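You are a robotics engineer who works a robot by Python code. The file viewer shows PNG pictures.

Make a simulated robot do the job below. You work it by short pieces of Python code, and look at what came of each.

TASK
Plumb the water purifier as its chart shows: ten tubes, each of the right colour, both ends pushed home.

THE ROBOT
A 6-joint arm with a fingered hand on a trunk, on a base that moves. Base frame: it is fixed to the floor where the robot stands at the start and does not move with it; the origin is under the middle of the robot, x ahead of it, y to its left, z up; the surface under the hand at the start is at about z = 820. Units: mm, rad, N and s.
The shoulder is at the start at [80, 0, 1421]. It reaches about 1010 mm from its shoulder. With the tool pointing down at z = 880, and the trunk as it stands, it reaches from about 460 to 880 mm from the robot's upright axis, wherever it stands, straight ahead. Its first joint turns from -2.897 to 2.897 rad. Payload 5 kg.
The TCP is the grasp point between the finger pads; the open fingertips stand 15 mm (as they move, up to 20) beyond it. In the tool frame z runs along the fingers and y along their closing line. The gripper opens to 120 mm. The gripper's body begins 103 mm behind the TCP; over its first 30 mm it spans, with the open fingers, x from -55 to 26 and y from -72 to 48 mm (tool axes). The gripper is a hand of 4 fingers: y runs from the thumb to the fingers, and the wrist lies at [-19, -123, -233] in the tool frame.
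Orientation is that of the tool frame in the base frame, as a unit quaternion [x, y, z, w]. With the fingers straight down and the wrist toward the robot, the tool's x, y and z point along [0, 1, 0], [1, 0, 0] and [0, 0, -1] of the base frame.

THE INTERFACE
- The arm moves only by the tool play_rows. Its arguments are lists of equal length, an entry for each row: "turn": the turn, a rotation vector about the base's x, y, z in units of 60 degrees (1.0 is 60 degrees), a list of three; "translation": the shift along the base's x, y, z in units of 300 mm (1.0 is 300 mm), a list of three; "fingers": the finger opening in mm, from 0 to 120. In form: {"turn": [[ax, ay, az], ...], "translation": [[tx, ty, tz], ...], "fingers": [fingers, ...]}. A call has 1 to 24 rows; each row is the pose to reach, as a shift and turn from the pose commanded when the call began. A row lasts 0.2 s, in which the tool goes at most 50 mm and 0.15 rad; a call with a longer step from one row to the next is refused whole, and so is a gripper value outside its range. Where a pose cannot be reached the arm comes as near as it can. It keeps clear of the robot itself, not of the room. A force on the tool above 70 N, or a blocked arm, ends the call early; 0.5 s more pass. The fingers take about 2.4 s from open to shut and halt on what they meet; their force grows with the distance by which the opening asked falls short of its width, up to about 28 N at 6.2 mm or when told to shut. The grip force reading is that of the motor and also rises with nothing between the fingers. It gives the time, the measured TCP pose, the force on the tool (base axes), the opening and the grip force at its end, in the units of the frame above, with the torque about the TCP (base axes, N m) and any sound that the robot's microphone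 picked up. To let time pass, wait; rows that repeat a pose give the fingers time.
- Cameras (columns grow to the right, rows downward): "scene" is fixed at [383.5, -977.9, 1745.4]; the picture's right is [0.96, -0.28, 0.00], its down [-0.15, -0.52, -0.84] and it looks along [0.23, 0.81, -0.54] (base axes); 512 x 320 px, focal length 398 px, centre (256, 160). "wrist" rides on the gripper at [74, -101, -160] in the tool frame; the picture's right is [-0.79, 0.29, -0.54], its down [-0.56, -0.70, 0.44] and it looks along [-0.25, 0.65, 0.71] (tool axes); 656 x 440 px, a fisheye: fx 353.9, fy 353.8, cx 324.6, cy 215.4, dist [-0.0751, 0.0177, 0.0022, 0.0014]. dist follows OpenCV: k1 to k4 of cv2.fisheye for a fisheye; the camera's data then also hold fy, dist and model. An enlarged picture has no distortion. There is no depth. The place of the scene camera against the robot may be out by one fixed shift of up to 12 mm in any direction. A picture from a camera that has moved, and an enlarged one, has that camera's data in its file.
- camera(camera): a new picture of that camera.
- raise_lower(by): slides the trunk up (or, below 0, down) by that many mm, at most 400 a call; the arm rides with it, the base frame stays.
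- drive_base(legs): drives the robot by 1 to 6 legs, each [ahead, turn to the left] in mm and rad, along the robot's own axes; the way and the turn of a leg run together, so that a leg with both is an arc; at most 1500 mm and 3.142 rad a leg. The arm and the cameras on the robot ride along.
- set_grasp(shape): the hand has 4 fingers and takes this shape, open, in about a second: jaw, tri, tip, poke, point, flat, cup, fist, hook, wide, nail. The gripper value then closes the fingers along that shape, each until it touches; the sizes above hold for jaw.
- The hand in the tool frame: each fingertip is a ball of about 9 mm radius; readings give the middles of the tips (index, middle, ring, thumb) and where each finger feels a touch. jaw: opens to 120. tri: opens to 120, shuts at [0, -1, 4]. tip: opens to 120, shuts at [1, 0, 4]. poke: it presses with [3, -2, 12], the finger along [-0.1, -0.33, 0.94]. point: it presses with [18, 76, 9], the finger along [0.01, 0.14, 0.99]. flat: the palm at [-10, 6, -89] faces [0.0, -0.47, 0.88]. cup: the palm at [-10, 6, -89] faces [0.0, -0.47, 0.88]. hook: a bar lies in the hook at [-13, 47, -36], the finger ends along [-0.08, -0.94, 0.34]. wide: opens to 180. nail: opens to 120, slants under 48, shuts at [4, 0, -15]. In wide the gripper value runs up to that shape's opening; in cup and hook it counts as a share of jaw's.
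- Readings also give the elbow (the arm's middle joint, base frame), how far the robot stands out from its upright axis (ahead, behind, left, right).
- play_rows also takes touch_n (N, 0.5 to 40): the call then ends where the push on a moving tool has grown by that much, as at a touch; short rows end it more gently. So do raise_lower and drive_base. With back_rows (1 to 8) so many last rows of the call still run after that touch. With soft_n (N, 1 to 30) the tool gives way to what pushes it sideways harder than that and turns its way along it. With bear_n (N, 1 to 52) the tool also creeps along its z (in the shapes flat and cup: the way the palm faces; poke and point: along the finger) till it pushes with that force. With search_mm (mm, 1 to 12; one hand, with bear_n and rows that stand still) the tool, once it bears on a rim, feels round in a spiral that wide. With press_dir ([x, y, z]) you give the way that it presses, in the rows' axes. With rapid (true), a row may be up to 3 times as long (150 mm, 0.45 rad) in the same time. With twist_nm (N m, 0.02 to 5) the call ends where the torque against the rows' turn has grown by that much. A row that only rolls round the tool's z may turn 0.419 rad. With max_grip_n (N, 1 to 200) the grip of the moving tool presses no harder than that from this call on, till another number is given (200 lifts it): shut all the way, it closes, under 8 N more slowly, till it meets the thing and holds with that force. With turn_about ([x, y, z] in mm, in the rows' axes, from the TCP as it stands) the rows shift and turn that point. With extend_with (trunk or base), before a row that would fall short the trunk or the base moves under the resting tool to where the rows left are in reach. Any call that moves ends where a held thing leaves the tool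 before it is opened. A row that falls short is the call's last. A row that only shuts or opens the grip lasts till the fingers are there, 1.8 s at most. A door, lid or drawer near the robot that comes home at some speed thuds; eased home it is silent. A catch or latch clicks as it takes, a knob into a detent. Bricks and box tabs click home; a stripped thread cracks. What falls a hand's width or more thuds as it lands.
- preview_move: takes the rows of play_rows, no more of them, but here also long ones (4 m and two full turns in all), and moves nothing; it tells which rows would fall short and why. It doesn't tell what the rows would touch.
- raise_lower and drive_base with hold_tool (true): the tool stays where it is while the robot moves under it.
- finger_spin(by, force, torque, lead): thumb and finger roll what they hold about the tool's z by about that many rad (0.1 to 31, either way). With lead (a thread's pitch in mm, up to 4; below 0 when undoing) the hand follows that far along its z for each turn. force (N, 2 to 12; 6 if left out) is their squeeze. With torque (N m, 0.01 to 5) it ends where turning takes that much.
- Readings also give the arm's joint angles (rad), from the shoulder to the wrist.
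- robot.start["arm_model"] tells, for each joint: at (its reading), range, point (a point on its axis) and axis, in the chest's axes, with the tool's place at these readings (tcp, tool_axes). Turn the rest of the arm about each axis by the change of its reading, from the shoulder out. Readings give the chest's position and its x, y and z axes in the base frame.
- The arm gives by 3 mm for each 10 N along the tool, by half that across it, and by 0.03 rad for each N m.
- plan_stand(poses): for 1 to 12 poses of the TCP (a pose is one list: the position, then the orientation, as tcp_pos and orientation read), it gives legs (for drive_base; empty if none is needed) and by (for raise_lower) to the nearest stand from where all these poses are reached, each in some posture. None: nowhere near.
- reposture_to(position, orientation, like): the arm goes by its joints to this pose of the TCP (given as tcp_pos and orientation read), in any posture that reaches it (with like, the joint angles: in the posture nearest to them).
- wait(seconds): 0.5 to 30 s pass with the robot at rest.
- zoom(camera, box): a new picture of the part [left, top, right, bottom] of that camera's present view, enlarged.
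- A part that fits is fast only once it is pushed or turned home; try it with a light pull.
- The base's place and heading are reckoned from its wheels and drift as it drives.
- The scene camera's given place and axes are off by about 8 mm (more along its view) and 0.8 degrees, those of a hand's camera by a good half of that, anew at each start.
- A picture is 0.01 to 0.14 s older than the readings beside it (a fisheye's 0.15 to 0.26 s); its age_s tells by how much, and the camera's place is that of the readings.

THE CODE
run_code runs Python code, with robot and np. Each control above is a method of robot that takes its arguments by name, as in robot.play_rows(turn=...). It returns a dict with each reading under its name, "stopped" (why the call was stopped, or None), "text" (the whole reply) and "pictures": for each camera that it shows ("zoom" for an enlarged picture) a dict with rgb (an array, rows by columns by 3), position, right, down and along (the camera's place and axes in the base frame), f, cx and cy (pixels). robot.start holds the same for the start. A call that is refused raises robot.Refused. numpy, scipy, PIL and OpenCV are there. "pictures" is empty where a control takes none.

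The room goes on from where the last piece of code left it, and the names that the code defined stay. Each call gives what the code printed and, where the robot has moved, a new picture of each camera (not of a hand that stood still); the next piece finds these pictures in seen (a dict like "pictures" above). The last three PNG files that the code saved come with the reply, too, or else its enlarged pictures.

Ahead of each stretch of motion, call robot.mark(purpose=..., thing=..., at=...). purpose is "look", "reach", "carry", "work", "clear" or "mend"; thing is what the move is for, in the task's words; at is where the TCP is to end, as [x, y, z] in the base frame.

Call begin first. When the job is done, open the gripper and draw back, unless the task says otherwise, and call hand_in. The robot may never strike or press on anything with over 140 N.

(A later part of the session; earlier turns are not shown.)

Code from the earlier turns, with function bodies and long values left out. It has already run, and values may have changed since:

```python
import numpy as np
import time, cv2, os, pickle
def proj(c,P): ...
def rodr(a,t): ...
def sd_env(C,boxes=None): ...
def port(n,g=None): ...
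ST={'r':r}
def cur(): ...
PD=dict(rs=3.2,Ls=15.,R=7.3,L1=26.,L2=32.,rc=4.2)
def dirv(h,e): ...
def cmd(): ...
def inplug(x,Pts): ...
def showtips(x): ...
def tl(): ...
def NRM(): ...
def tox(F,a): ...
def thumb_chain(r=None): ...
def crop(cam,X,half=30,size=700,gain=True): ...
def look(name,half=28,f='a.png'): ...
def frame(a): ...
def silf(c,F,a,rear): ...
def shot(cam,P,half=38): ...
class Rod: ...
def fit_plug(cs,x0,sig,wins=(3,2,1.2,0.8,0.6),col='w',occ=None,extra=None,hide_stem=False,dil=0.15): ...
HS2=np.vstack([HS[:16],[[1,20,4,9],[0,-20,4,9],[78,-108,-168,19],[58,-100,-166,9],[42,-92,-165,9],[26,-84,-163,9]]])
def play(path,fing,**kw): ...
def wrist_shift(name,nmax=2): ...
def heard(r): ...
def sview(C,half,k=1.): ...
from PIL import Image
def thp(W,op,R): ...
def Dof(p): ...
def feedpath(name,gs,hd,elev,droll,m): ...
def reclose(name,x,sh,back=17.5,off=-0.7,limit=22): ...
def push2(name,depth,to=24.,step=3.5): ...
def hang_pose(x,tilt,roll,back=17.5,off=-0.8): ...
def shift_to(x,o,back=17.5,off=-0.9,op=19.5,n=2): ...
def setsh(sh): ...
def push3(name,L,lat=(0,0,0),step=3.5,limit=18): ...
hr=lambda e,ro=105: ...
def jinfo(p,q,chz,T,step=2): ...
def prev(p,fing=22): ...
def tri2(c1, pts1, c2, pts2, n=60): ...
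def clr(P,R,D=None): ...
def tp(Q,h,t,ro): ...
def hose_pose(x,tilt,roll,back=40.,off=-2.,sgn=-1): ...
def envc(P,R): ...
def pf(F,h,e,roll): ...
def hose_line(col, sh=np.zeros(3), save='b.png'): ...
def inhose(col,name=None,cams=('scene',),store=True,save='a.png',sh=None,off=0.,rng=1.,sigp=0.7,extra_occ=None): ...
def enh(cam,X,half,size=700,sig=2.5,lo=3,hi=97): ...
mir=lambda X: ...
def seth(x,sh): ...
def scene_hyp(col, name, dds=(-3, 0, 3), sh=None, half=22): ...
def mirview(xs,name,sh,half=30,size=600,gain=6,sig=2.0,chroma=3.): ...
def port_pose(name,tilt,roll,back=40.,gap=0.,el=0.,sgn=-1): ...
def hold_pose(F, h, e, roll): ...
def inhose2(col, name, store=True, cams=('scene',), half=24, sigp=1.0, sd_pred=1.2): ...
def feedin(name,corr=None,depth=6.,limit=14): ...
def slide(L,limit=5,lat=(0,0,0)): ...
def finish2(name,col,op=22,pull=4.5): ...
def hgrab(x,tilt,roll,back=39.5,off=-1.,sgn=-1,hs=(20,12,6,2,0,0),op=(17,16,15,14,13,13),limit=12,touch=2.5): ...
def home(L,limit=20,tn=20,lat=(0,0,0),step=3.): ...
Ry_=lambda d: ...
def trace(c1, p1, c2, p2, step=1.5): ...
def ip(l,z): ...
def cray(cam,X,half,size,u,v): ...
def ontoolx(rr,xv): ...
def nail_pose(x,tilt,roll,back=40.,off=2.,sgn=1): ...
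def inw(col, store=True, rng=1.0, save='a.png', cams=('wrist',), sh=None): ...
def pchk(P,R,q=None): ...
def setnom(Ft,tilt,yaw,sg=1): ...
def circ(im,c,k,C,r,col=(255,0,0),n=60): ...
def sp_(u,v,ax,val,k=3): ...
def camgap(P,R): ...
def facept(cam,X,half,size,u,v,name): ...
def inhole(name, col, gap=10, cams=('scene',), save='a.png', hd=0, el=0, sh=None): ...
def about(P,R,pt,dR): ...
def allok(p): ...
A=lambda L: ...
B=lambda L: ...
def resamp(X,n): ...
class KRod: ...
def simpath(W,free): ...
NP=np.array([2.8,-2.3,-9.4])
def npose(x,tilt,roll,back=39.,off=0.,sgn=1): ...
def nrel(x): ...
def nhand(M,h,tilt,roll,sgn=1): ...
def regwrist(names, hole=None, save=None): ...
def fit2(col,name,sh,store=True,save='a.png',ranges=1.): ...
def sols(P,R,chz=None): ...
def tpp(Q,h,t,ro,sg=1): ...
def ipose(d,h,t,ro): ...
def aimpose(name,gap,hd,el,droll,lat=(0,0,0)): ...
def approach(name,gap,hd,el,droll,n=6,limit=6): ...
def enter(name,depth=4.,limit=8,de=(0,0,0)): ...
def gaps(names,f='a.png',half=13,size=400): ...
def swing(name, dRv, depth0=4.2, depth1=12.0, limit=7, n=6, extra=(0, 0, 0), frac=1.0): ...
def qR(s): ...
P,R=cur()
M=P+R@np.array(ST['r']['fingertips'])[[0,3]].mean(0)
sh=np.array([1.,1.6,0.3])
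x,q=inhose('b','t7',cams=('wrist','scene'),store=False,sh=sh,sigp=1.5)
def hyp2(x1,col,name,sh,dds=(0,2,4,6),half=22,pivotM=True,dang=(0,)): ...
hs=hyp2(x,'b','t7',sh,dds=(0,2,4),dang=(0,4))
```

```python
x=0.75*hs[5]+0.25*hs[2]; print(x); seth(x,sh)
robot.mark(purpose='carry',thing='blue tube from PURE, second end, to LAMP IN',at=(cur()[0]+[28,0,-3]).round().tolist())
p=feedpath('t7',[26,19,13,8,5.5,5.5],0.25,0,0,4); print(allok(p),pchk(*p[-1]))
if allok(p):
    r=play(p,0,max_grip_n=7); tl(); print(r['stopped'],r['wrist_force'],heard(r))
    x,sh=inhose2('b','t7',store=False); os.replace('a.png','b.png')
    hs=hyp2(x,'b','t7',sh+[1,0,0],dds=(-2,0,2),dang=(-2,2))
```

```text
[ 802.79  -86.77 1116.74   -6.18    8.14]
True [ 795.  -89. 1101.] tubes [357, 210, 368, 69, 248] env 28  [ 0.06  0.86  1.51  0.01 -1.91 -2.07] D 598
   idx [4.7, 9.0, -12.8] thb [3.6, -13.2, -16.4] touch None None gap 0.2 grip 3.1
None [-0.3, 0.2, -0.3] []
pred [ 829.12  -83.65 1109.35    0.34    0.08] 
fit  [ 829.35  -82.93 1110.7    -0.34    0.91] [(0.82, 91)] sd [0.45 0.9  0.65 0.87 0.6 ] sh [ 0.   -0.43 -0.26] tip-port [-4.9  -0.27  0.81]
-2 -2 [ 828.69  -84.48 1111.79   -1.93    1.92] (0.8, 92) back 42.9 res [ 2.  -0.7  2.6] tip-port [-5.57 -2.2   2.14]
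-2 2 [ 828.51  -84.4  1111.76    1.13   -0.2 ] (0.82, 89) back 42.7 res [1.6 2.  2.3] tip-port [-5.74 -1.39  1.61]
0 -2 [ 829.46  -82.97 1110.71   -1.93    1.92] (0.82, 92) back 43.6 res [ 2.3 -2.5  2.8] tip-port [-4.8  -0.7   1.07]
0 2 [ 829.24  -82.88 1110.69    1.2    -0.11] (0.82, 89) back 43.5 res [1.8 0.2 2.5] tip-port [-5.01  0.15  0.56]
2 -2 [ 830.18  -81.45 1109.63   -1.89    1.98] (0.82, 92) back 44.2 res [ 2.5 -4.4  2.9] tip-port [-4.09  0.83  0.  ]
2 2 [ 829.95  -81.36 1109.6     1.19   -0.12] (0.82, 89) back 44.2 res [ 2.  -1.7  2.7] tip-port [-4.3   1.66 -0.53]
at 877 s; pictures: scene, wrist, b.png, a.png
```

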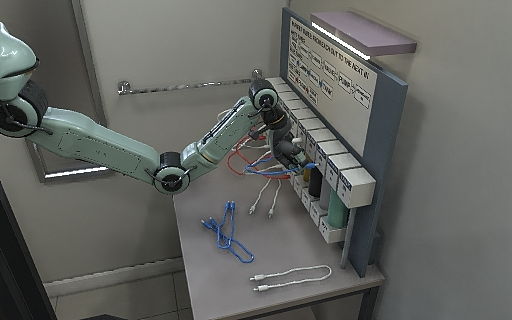

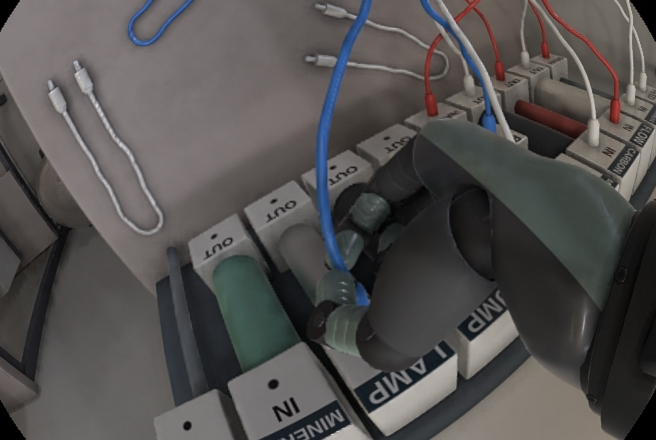

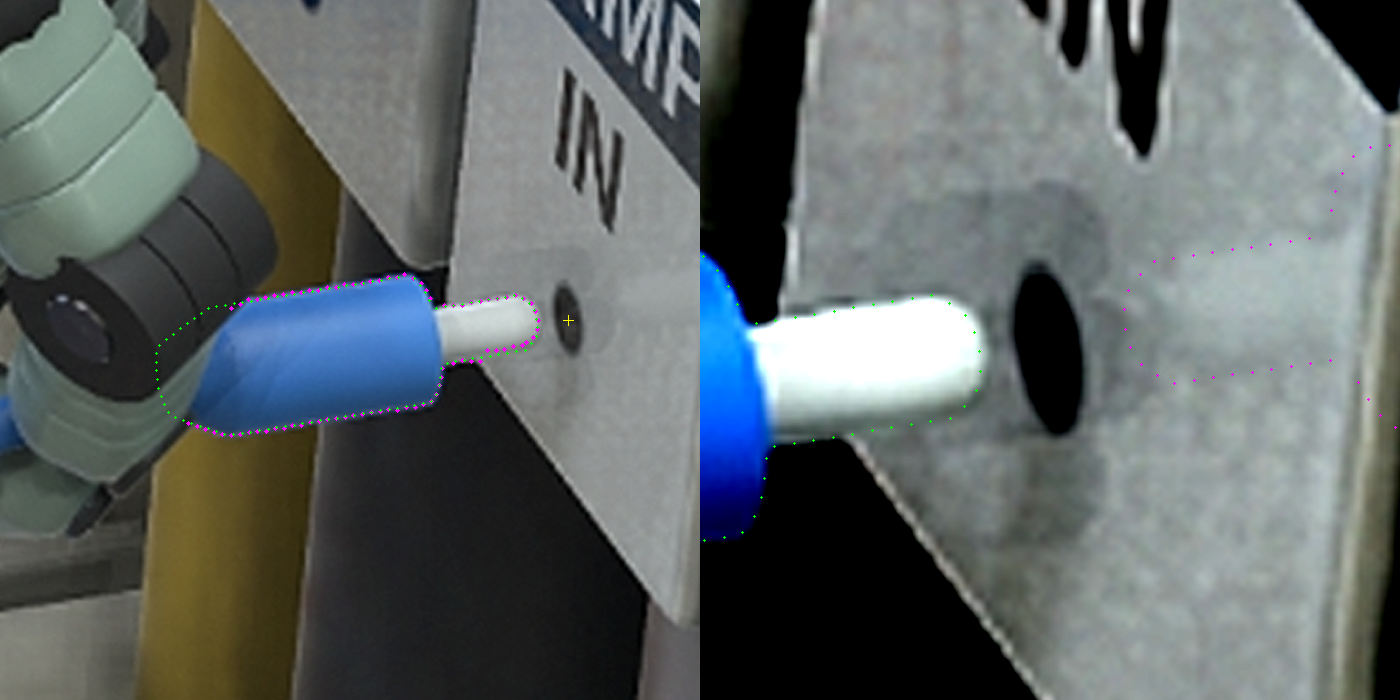

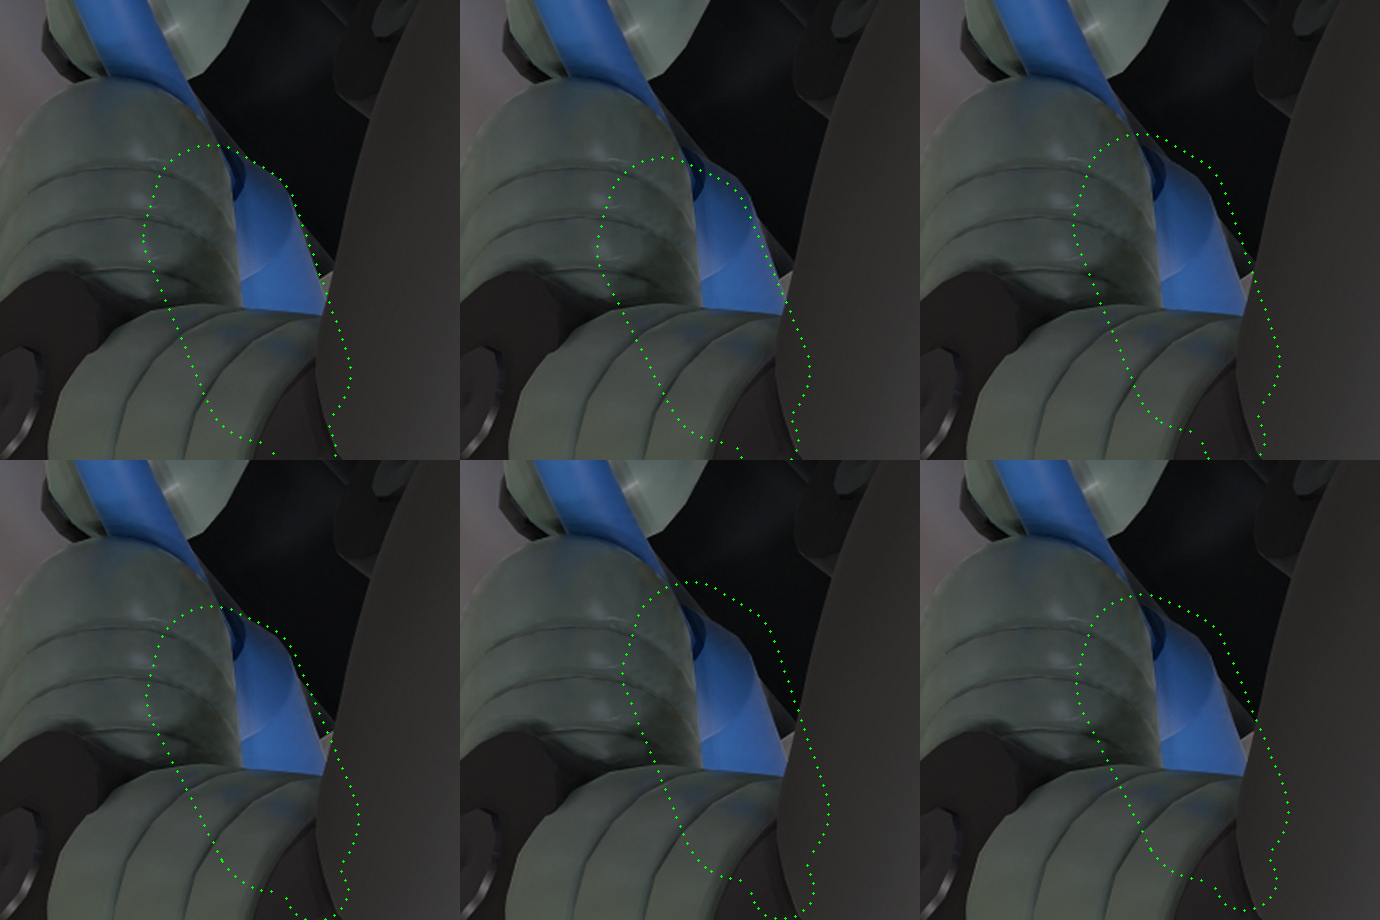

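```python
x=(hs[0]+hs[1]+hs[2]+hs[3])/4; print(x); seth(x,sh+[1,0,0])
robot.mark(purpose='work',thing='blue tube end into LAMP IN',at=(cur()[0]+[20,0,0]).round().tolist())
r=feedin('t7',depth=6.,limit=7)
look('t7',30)
```

```text
[ 828.97  -83.68 1111.24   -0.38    0.88]
   idx [6.1, 9.0, -14.3] thb [3.6, -13.2, -16.4] touch None None gap 0.2 grip 7.4
 fed F [-2.8, -0.6, -1.2] [] lag [-1.88 -0.33  1.04]
at 879 s; pictures: scene, wrist, a.png
```

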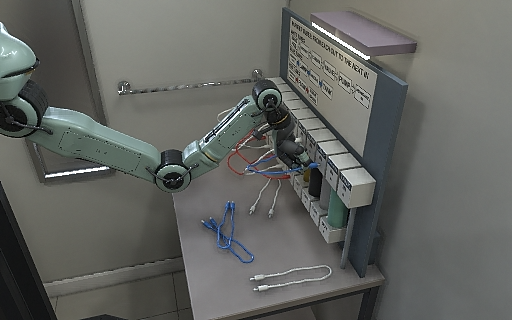

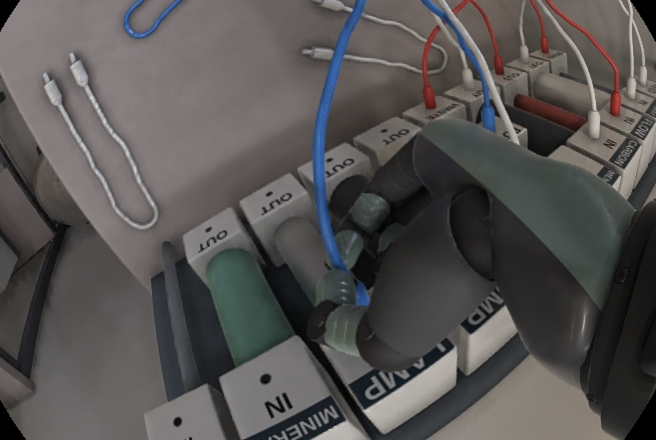

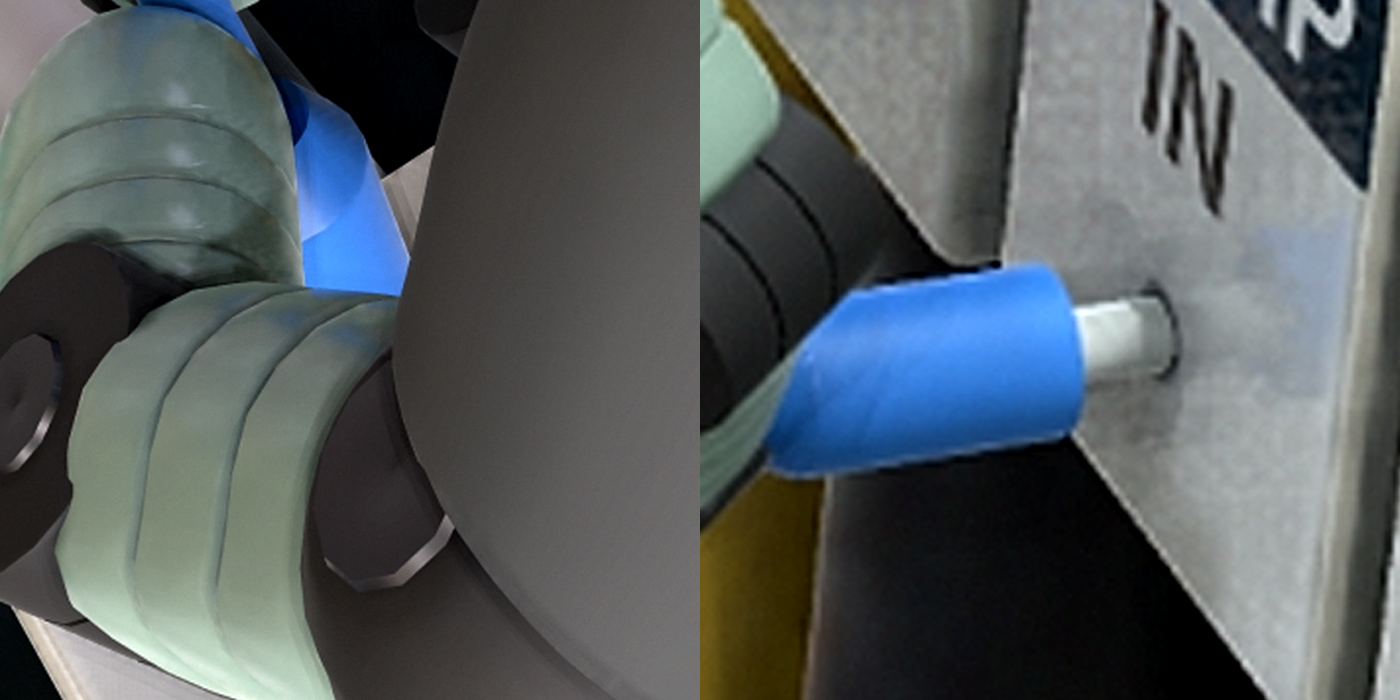

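```python
x=inhole('t7','b',gap=10)
ok=home(22,15,18); print(ok)
look('t7',30)
```

```text
in hole [ 837.92  -82.6  1110.11   -0.25    0.67] [(0.68, 78)] sd [0.57 0.58 0.42 2.85 2.03] gap 10.1
   idx [8.1, 8.7, -15.2] thb [5.1, -11.2, -16.5] touch None None gap 1.3 grip 14.8
 pushed [9.6 0.5 0.5] F [-9.9, -0.4, -0.5] stopped in row 9: []
False
at 881 s; pictures: scene, wrist, a.png
```

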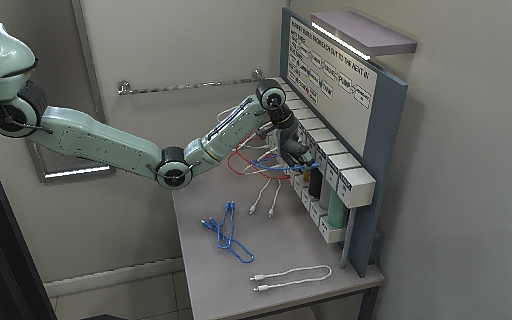

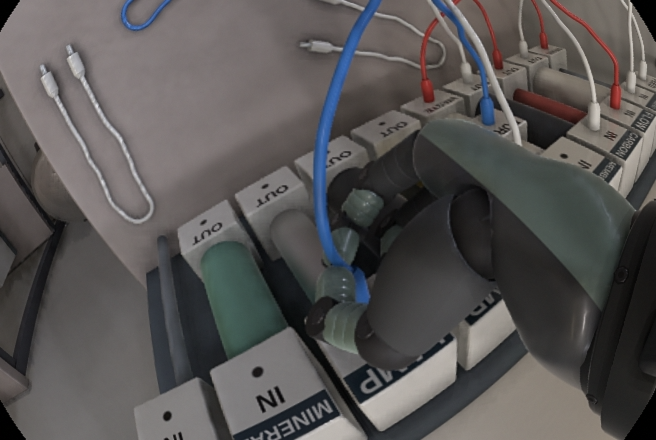

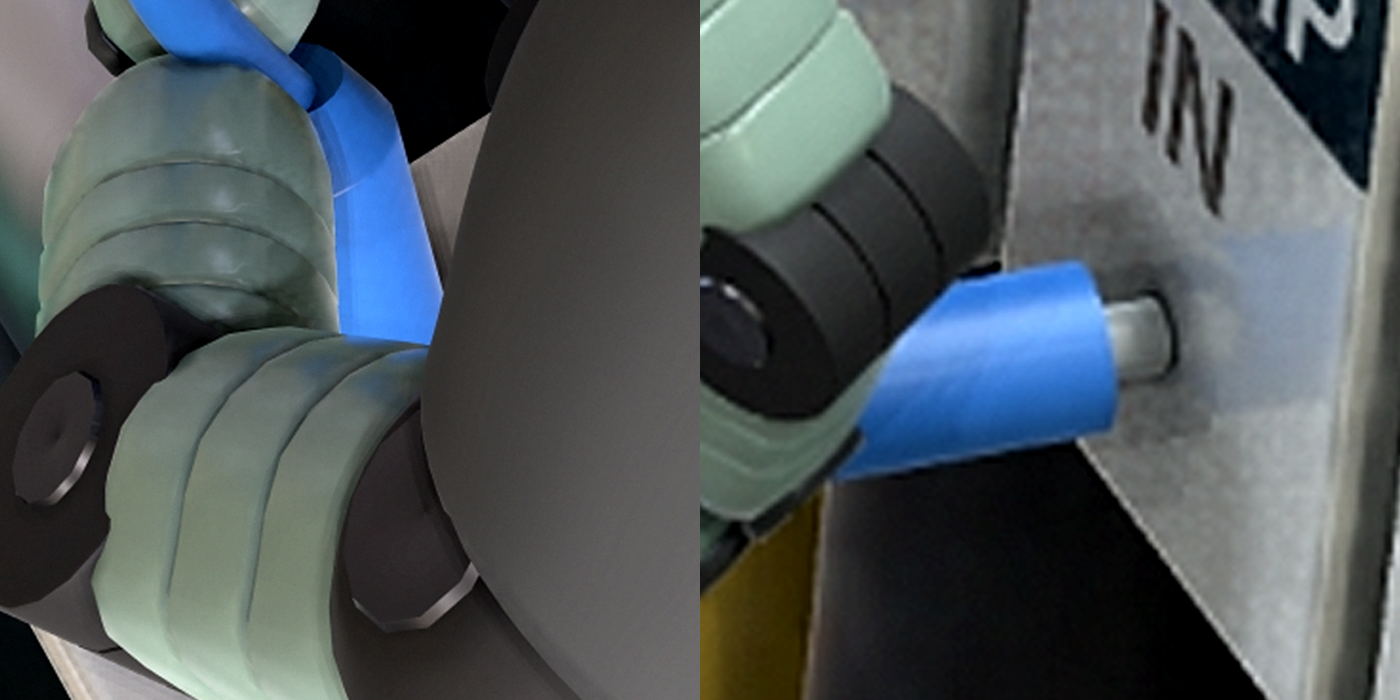

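```python
x=inhole('t7','b',gap=7,hd=-3,el=2); os.replace('a.png','b.png'); showtips(np.r_[port('t7')-7*NRM(),0.25,0]); showtips(x)
sh,_=wrist_shift('t7',2); print(sh)
w=shot('wrist',port('t7')-[28,0,0],30); w['position']=w['position']+sh+[0.5,0,0]; ims=[]
for hd,el in ((0,0),(-4,0),(-8,0),(0,4),(-4,4),(-8,4)):
    a=dirv(hd,el); F=port('t7')-7*a; X=port('t7')-[28,0,0]; m_=proj(w,X)[0]; k=w['f']/np.linalg.norm(X-w['position']); size=460; sc=size/(2*22*k); Mx=np.array([[sc,0,size/2-sc*m_[0]],[0,sc,size/2-sc*m_[1]]])
    im=cv2.warpAffine(w['rgb'],Mx,(size,size),flags=cv2.INTER_CUBIC); L,N,part,_=silf(w,F,a,False)
    for u_,v_ in proj(w,F+L@frame(a))@Mx[:,:2].T+Mx[:,2]: cv2.circle(im,(int(u_),int(v_)),1,(0,255,0),-1)
    ims.append(im)
Image.fromarray(np.vstack([np.hstack(ims[i:i+3]) for i in (0,3)])).save('a.png')
```

```text
in hole [ 841.69  -82.27 1109.59   -3.85    5.06] [(0.56, 78)] sd [0.53 0.46 0.32 3.18 2.35] gap 6.4
  tips (fwd,left,up) [-40.09   4.36 -10.01 -37.88  -7.7    6.01] touch [None, None]
  tips (fwd,left,up) [-41.59   0.94  -5.85 -37.12 -10.93   9.83] touch [None, None]
[0.   0.48 0.87]
at 881 s; pictures: b.png, a.png
```

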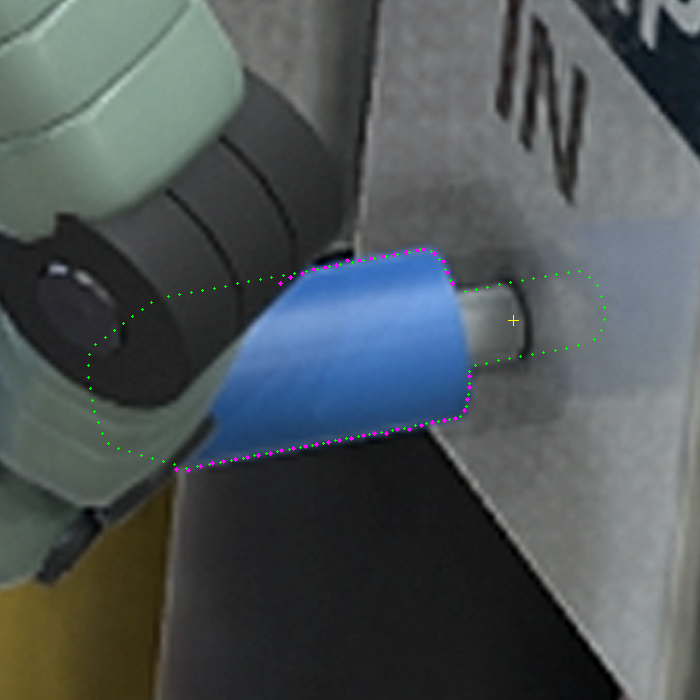

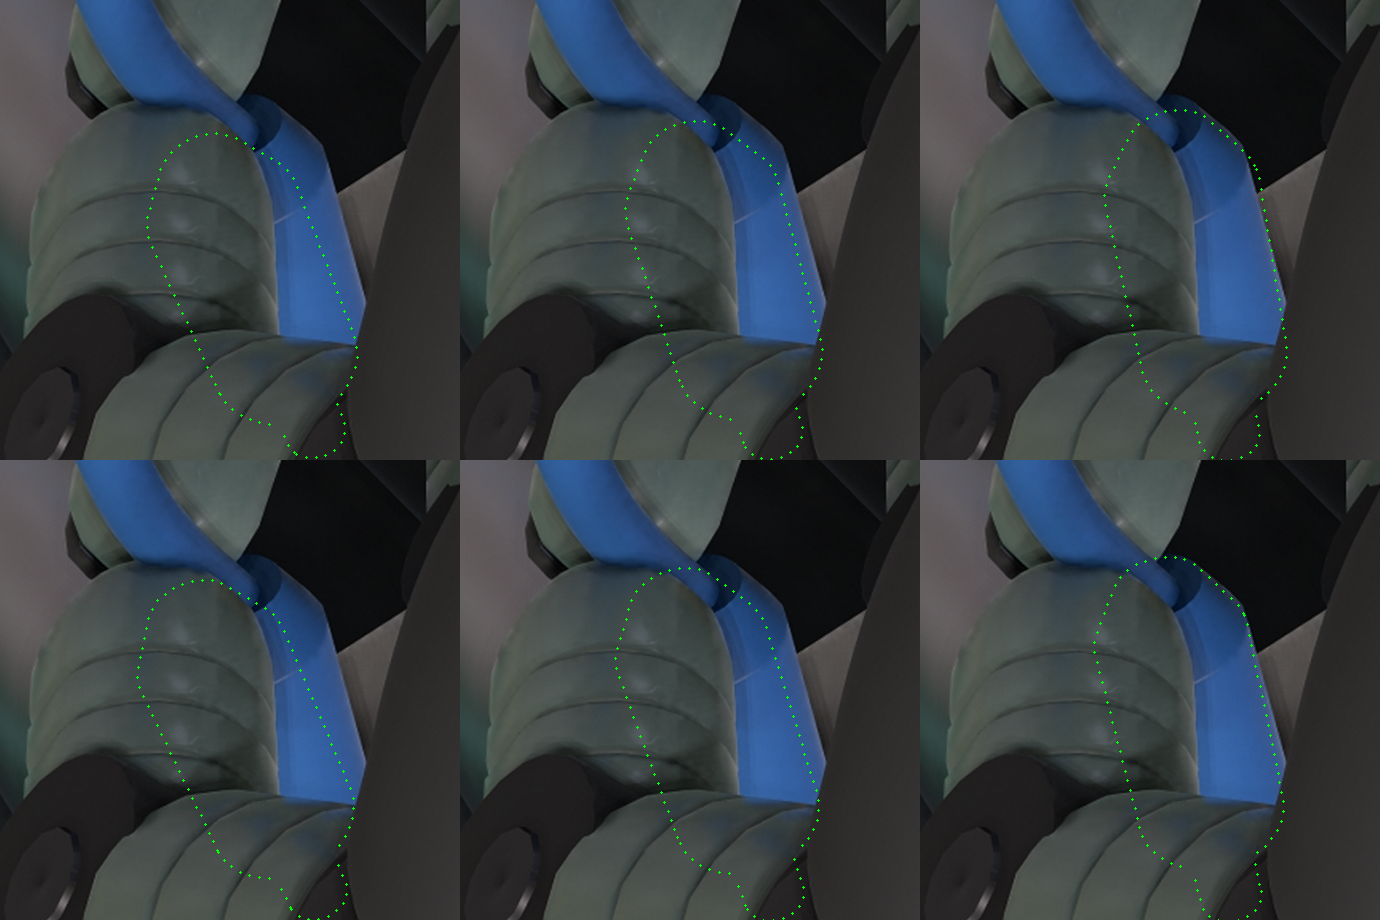

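```python
def resq(dx,dy,dz,yaw,pitch=0.,limit=10,n=3):
    # shift the pinch and turn the hand about it; yaw>0 brings the index ahead
    P0,R0=cmd(); t=np.array(ST['r']['fingertips'])[[0,3]]; m=t.mean(0); ny=R0[:,1]-(R0[:,1]@NRM())*NRM(); ny/=np.linalg.norm(ny); ax=np.cross(ny,NRM())
    p=[]
    for i in range(n):
        s=(i+1)/n; R_=rodr(ny,np.radians(pitch)*s)@rodr(ax,np.radians(yaw)*s)@R0; p.append((P0+R0@m+np.array([dx,dy,dz])*s-R_@m,R_))
    print(' ok',allok(p),envc(*p[-1]),camgap(*p[-1]),clr(*p[-1]))
    if allok(p): r=play(p+p[-1:],0,max_grip_n=limit); tl(); print(r['stopped'],r['wrist_force'],heard(r))
def cock(name,gap,hyps,dsh=(0.5,0,0),sh=None):
    if sh is None: sh,_=wrist_shift(name,2)
    print(sh); X=port(name)-[21+gap,0,0]; w=shot('wrist',X,30); w['position']=w['position']+sh+dsh; ims=[]
    for hd,el in hyps:
        a=dirv(hd,el); F=port(name)-gap*a; m_=proj(w,X)[0]; k=w['f']/np.linalg.norm(X-w['position']); size=460; sc=size/(2*22*k); Mx=np.array([[sc,0,size/2-sc*m_[0]],[0,sc,size/2-sc*m_[1]]])
        im=cv2.warpAffine(w['rgb'],Mx,(size,size),flags=cv2.INTER_CUBIC); L,N,part,_=silf(w,F,a,False)
        for u_,v_ in proj(w,F+L@frame(a))@Mx[:,:2].T+Mx[:,2]: cv2.circle(im,(int(u_),int(v_)),1,(0,255,0),-1)
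        ims.append(im)
    Image.fromarray(np.vstack([np.hstack(ims[i:i+3]) for i in range(0,len(ims),3)])).save('a.png')
print(cmd()[0],cur()[0])
robot.mark(purpose='mend',thing='square the cocked plug in LAMP IN',at=(cur()[0]+[-3,0,2]).round().tolist())
resq(-5,0,2,6)
x=inhole('t7','b',gap=7,hd=-2,el=2); os.replace('a.png','b.png'); showtips(np.r_[port('t7')-7*NRM(),0.25,0])
cock('t7',7,((0,0),(-3,2),(-6,4)))
```

```text
[ 816.69  -87.7  1099.86] [ 816.7  -89.7 1100.6]
 ok True 8 197.0 [352, 204, 362, 63, 247]
   idx [5.1, 8.0, -13.9] thb [3.1, -12.2, -16.0] touch None None gap 0.0 grip 10.7
None [-6.1, -0.1, -0.3] []
in hole [ 842.22  -82.24 1110.41   -3.12   -0.37] [(0.67, 78)] sd [0.53 0.44 0.33 3.31 2.34] gap 5.8
  tips (fwd,left,up) [-39.95   4.51  -8.3  -41.01  -7.74   7.98] touch [None, None]
[0.   0.7  0.62]
at 882 s; pictures: scene, wrist, b.png, a.png
```

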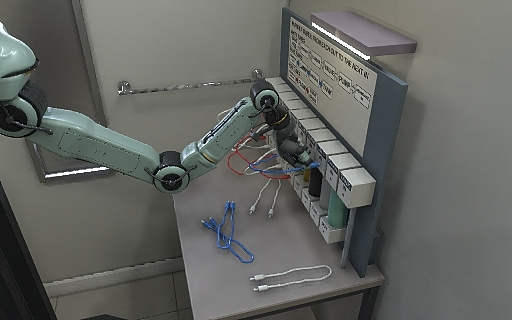

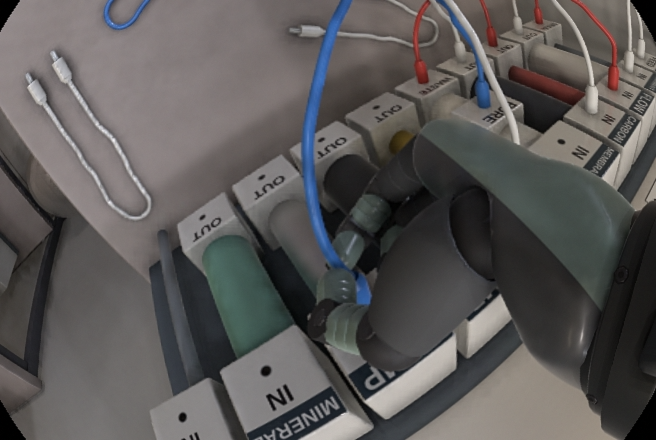

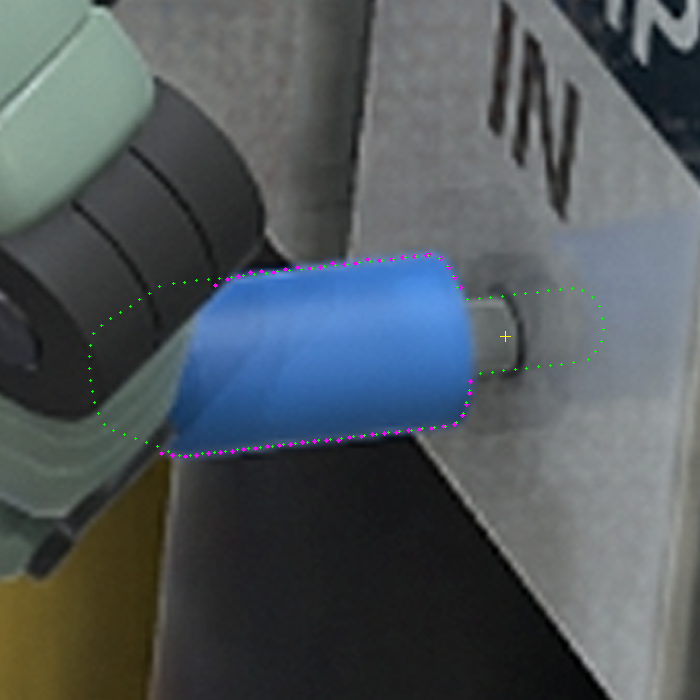

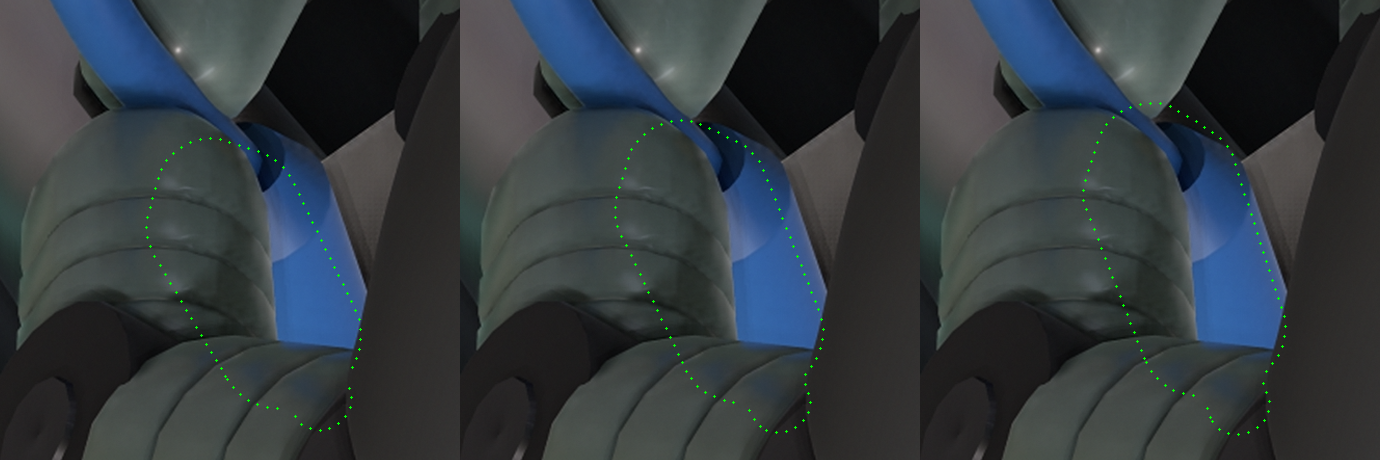

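```python
xa=np.r_[port('t7')-5.8*NRM(),0.25,0]
P,R=cur(); print('pocket',inplug(xa,P+R@NP))
resq(-2.0,3.3,2.4,0,limit=7)
P,R=cur(); print('pocket',inplug(xa,P+R@NP))
x=inhole('t7','b',gap=6,hd=-2,el=0); os.replace('a.png','b.png'); showtips(xa)
cock('t7',6,((0,0),(-3,0),(-6,-2)))
```

```text
pocket [[-37.4   -4.61  -2.45]]
 ok True 10 199.7 [349, 202, 361, 62, 247]
   idx [5.1, 8.0, -13.9] thb [3.1, -12.2, -16.0] touch None None gap 0.0 grip 7.2
None [-4.8, -1.5, -1.0] []
pocket [[-38.29  -2.49  -1.46]]
in hole [ 842.3   -82.03 1110.63   -4.15   -0.9 ] [(0.76, 78)] sd [0.52 0.43 0.33 3.15 2.15] gap 5.7
  tips (fwd,left,up) [-42.01   6.64  -7.33 -43.11  -5.59   8.97] touch [None, None]
[0.   0.72 1.48]
at 883 s; pictures: scene, wrist, b.png, a.png
```

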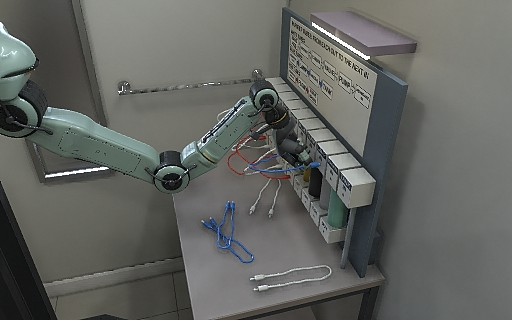

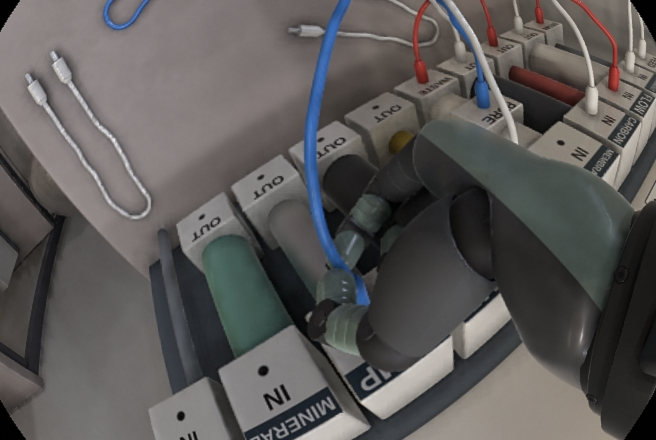

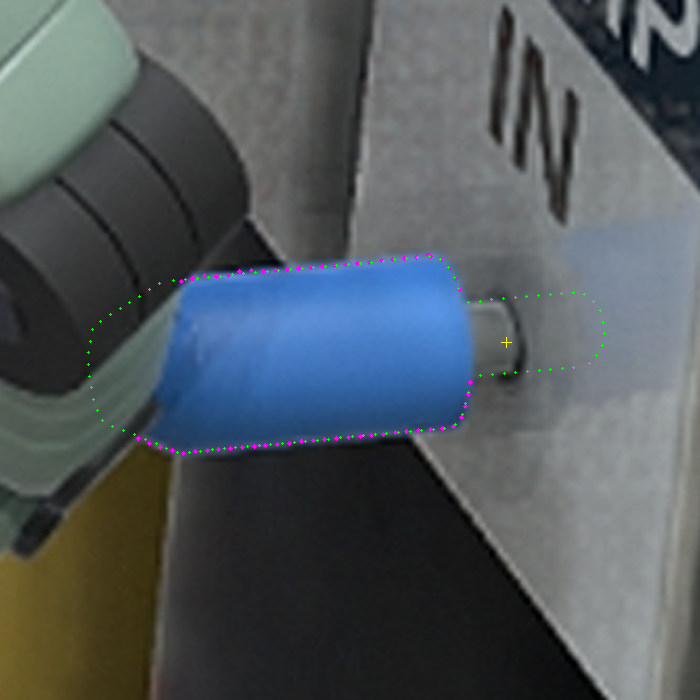

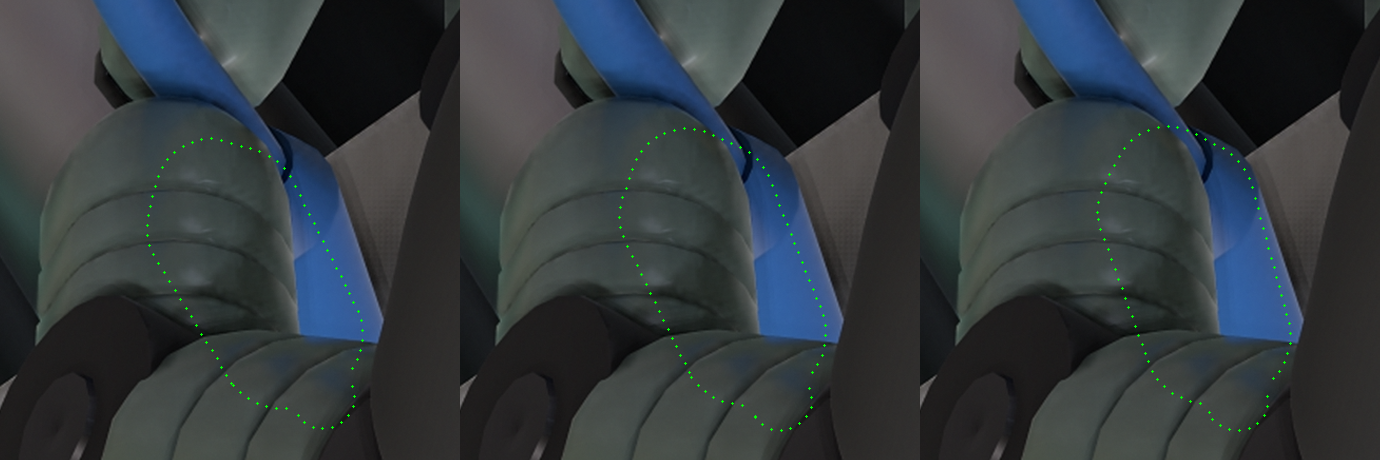

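```python
robot.mark(purpose='work',thing='push the blue tube end home in LAMP IN',at=(cur()[0]+[12,0,0]).round().tolist())
ok=home(20,14,18,lat=(0,-0.8,-0.4),step=2.5); print(ok)
x=inhole('t7','b',gap=3,hd=-2,el=0); os.replace('a.png','b.png'); showtips(xa)
look('t7',30)
```

```text
idx [5.6, 7.8, -15.4] thb [4.0, -12.2, -16.7] touch None None gap 2.0 grip 13.9
 pushed [ 3.8 -0.8 -0.4] F [-9.3, -1.2, -1.0] stopped in row 7: []
False
in hole [ 843.23  -82.26 1110.54   -3.01   -1.17] [(0.68, 78)] sd [0.47 0.4  0.3  2.99 2.07] gap 4.8
  tips (fwd,left,up) [-39.58   6.33  -6.97 -40.45  -6.43   8.54] touch [None, None]
at 885 s; pictures: scene, wrist, b.png, a.png
```

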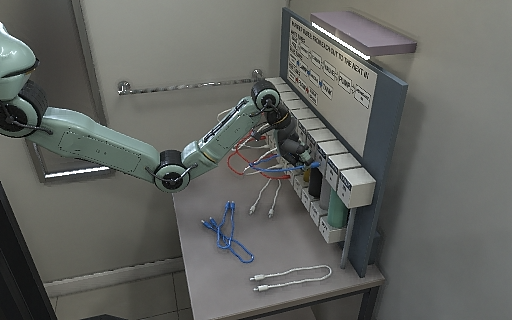

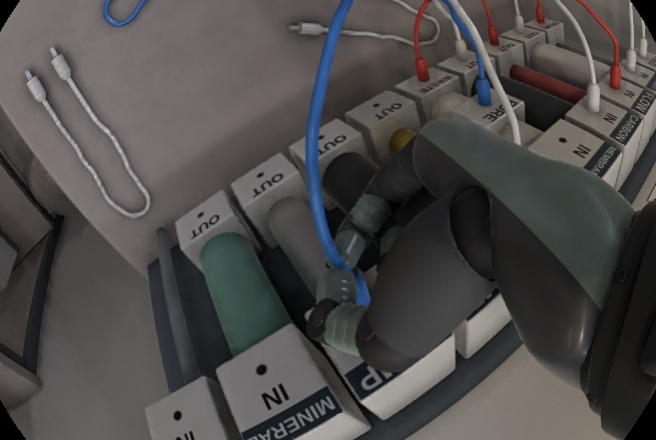

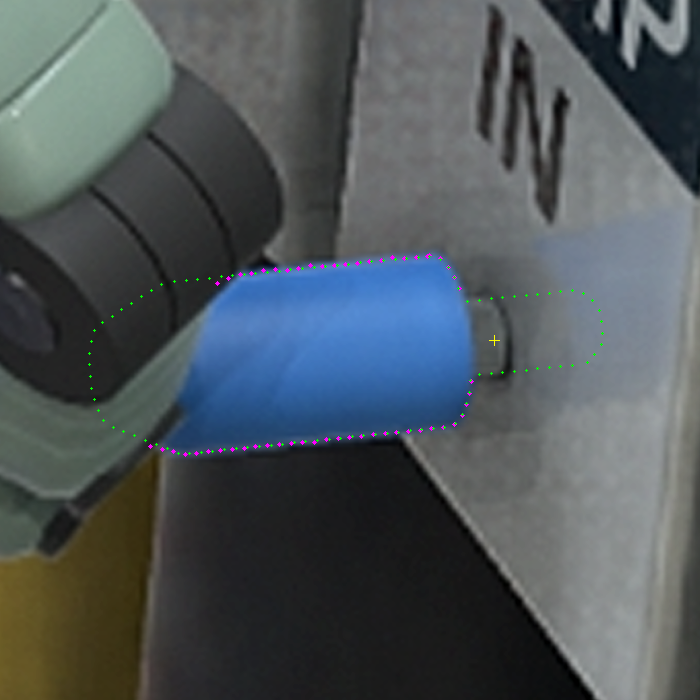

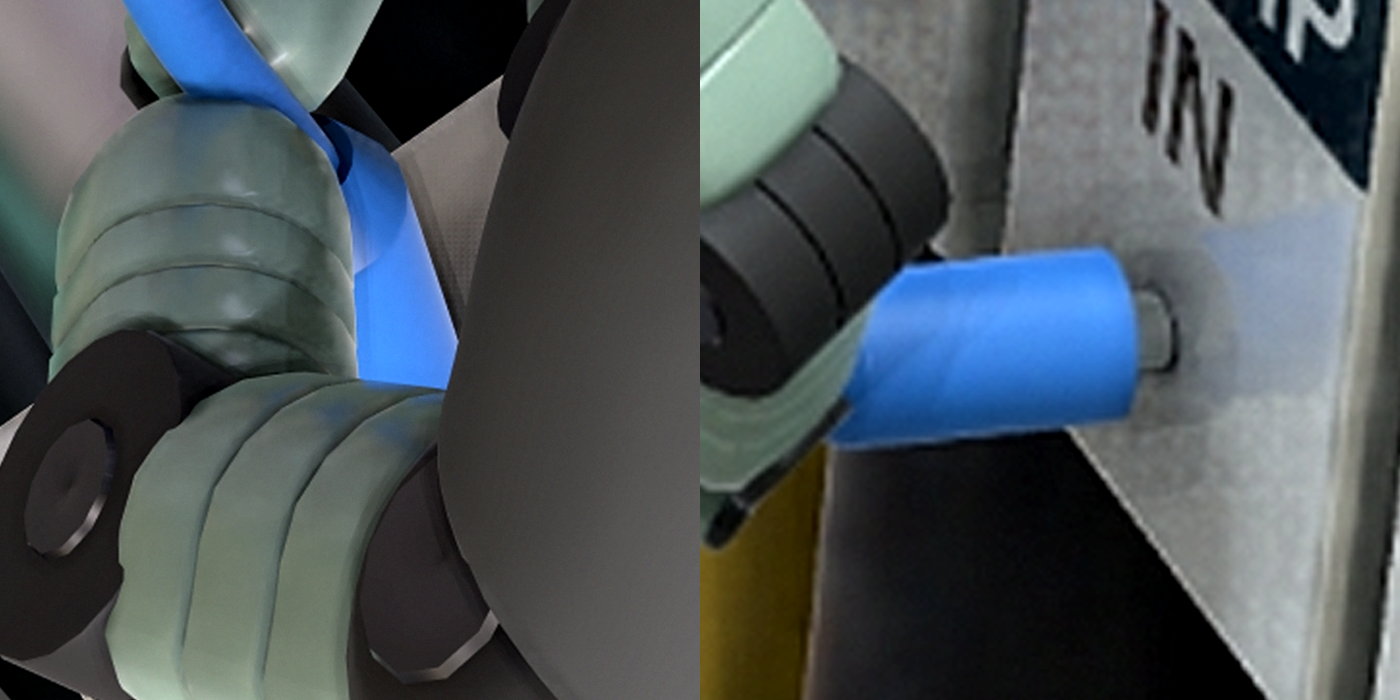

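```python
print(ST['r']['text'][:700])
P,R=cur(); W=HS2[:,:3]@R.T+P; d=sd_env(W)-HS2[:,3]
for i in np.argsort(d)[:5]: print(i,HS2[i].round(),W[i].round(),d[i].round(1))
print('tilt to axis',np.degrees(np.arcsin((R.T@NRM())[2])),'yaw',np.degrees(NRM()@R[:,1]))
print((np.array(ST['r']['fingertips'])@R.T+P).round())
Image.fromarray(sview(port('t7')+[-50,30,30],90,1.0)).save('a.png')
```

```text
time: 884.8
tcp_pos: [815.7, -89.2, 1102.8]
orientation: [-0.089, 0.874, -0.372, 0.299]
wrist_force: [-9.3, -1.2, -1.0]
ft_torque: [0.02, -0.11, 0.09]
finger_gap: 2.0
grasp_force: 13.9
shape: nail
fingertips: [[5.6, 7.8, -15.4], [-10.7, -2.9, -68.6], [-32.5, -5.6, -77.2], [4.0, -12.2, -16.7]]
joint angles: [0.049, 0.873, 0.0, 1.461, -0.03, -1.799, -2.007]
elbow: [417.9, -15.2, 1118.3]
joints allow a turn about the tool's z of: [4.538, -1.222]
trunk travel left (down, up): [-628.0, 212.0]
robot x, y, heading: [0.2, -2.3, -0.003]
stands out: [840.0, 296.0, 338.0, 338.0]
chest position: [-1.8, -0.0, 1348.6]
chest axes: [[1.0, 0.0001, 0.0019], [-0.0001, 1.0, 0.0002], [-0.0019, -0.0002, 1.0]]
sto
8 [-42.  30. -36.  12.] [ 830.  -31. 1120.] 4.8
9 [-36.  -2. -45.  12.] [ 818.  -50. 1145.] 17.0
6 [-14.  42. -30.  11.] [ 812.  -36. 1096.] 24.0
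7 [-12.  12. -33.  11.] [ 807.  -56. 1118.] 29.4
16 [  5.   8. -14.  10.] [ 804.  -77. 1103.] 33.1
tilt to axis 35.91829741468857 yaw 4.001874631571723
[[ 803.  -77. 1103.]
 [ 784.  -46. 1147.]
 [ 796.  -35. 1164.]
 [ 802.  -89. 1119.]]
at 885 s; pictures: a.png
```

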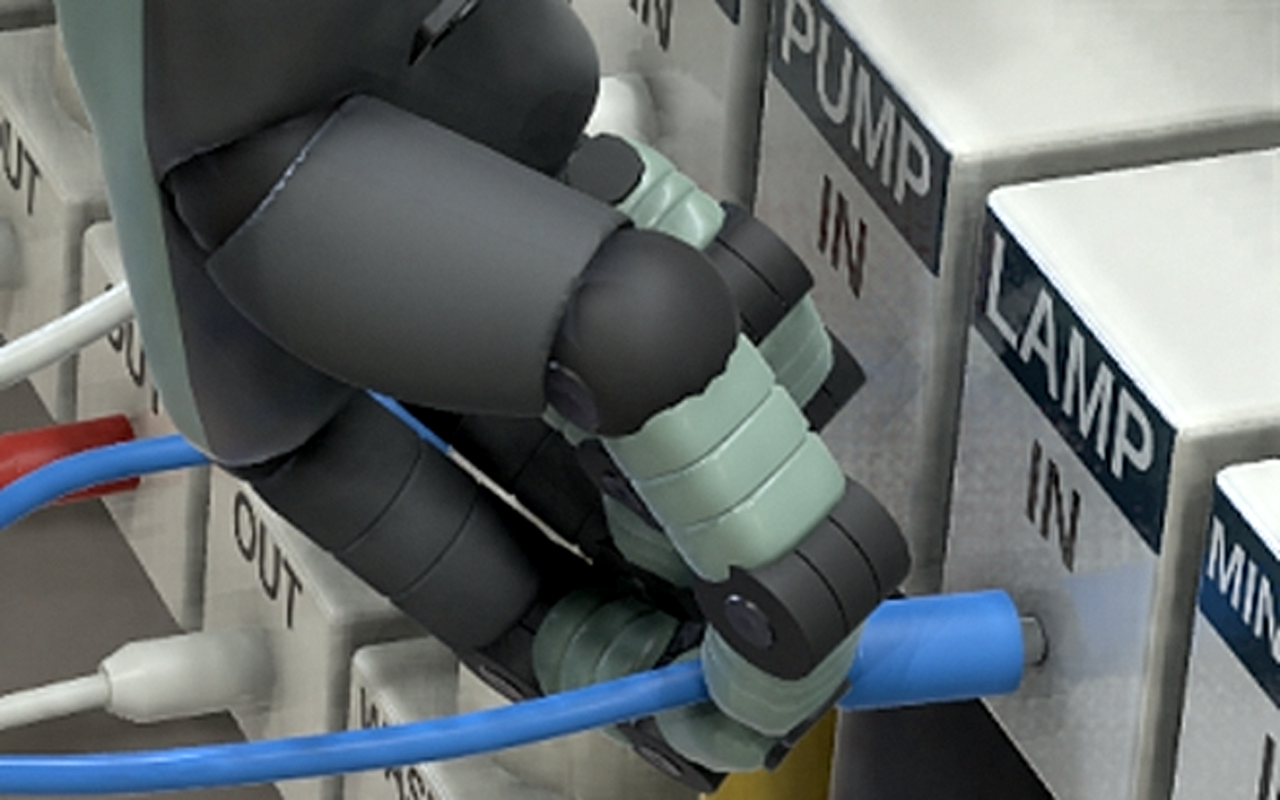

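```python
print(ST['r']['text'][690:])
P0,R0=cmd(); m=np.array(ST['r']['fingertips'])[[0,3]].mean(0); ny=R0[:,1]-(R0[:,1]@NRM())*NRM(); ny/=np.linalg.norm(ny); ax=np.cross(ny,NRM())
for yaw in (0,-6):
  for pit in (-12,-8,8,12,16):
    R_=rodr(ny,np.radians(pit))@rodr(ax,np.radians(yaw))@R0; P_=P0+R0@m-R_@m
    print(yaw,pit,'tilt %.0f'%np.degrees(np.arcsin((R_.T@NRM())[2])),pchk(P_,R_))
```

```text
1.0]]
stopped in row 7: the force on the tool changed by as much as was asked; the commanded pose now lies on the row's line, as far along as the tool got
0 -12 tilt 48 [ 818.  -84. 1107.] tubes [356, 208, 364, 66, 247] env 14  [ 0.08  0.77  1.62  0.08 -1.7  -2.13] D 573
0 -8 tilt 44 [ 817.  -85. 1106.] tubes [354, 206, 363, 64, 247] env 11  [ 0.07  0.81  1.57  0.04 -1.74 -2.08] D 584
0 8 tilt 28 [ 814.  -88. 1104.] tubes [346, 197, 359, 59, 247] env -1  [ 0.02  0.95  1.34 -0.1  -1.85 -1.92] D 635
0 12 tilt 24 [ 813.  -88. 1103.] tubes [345, 195, 358, 56, 247] env -4  [ 0.02  0.99  1.26 -0.12 -1.87 -1.87] D 649
0 16 tilt 20 [ 812.  -89. 1103.] tubes [343, 194, 357, 55, 247] env -7  [ 0.01  1.03  1.18 -0.14 -1.88 -1.83] D 664
-6 -12 tilt 48 [ 817.  -83. 1106.] tubes [359, 209, 367, 68, 246] env 17  [ 0.09  0.81  1.57  0.11 -1.77 -2.2 ] D 585
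-6 -8 tilt 44 [ 817.  -84. 1105.] tubes [357, 207, 367, 66, 246] env 14  [ 0.08  0.85  1.52  0.07 -1.8  -2.15] D 596
-6 8 tilt 28 [ 814.  -87. 1103.] tubes [349, 200, 363, 60, 246] env 2  [ 0.04  0.99  1.27 -0.05 -1.89 -1.98] D 647
-6 12 tilt 24 [ 813.  -87. 1102.] tubes [348, 199, 362, 59, 246] env -1  [ 0.03  1.03  1.19 -0.07 -1.91 -1.94] D 661
-6 16 tilt 20 [ 812.  -88. 1102.] tubes [347, 197, 362, 59, 246] env -3  [ 0.03  1.07  1.11 -0.09 -1.92 -1.89] D 676
at 885 s; pictures: none, as the robot has not moved
```

```python
resq(-2.5,-0.3,-0.3,-2,pitch=-12,limit=12)
x=inhole('t7','b',gap=4,hd=-2,el=0); showtips(xa)
F0=-ST['r']['wrist_force'][0]
ok=home(18,15,max(10,21-F0),step=2.5); print(ok)
x=inhole('t7','b',gap=2,hd=-2,el=0); os.replace('a.png','b.png'); showtips(xa)
look('t7',30)
```

```text
ok True 18 200.4 [358, 209, 366, 68, 247]
   idx [7.9, 8.2, -13.2] thb [3.5, -11.7, -16.3] touch None None gap 0.0 grip 11.7
None [-6.3, -0.4, -0.6] []
in hole [ 843.36  -82.1  1110.78   -3.89   -2.5 ] [(0.7, 77)] sd [0.51 0.41 0.32 3.34 2.24] gap 4.7
  tips (fwd,left,up) [-40.53   4.56 -11.84 -40.59  -5.92   5.91] touch [None, None]
   idx [5.7, 7.0, -14.6] thb [4.5, -13.1, -17.3] touch None None gap 1.8 grip 15.3
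 pushed [ 1.9  0.1 -0.1] F [-9.4, -1.3, -1.8] stopped in row 6: []
False
in hole [ 844.03  -82.22 1110.32   -4.69    0.77] [(0.68, 78)] sd [0.48 0.37 0.28 3.17 2.24] gap 4.0
  tips (fwd,left,up) [-38.23   5.57  -9.27 -40.13  -6.79   6.74] touch [None, None]
at 888 s; pictures: scene, wrist, b.png, a.png
```

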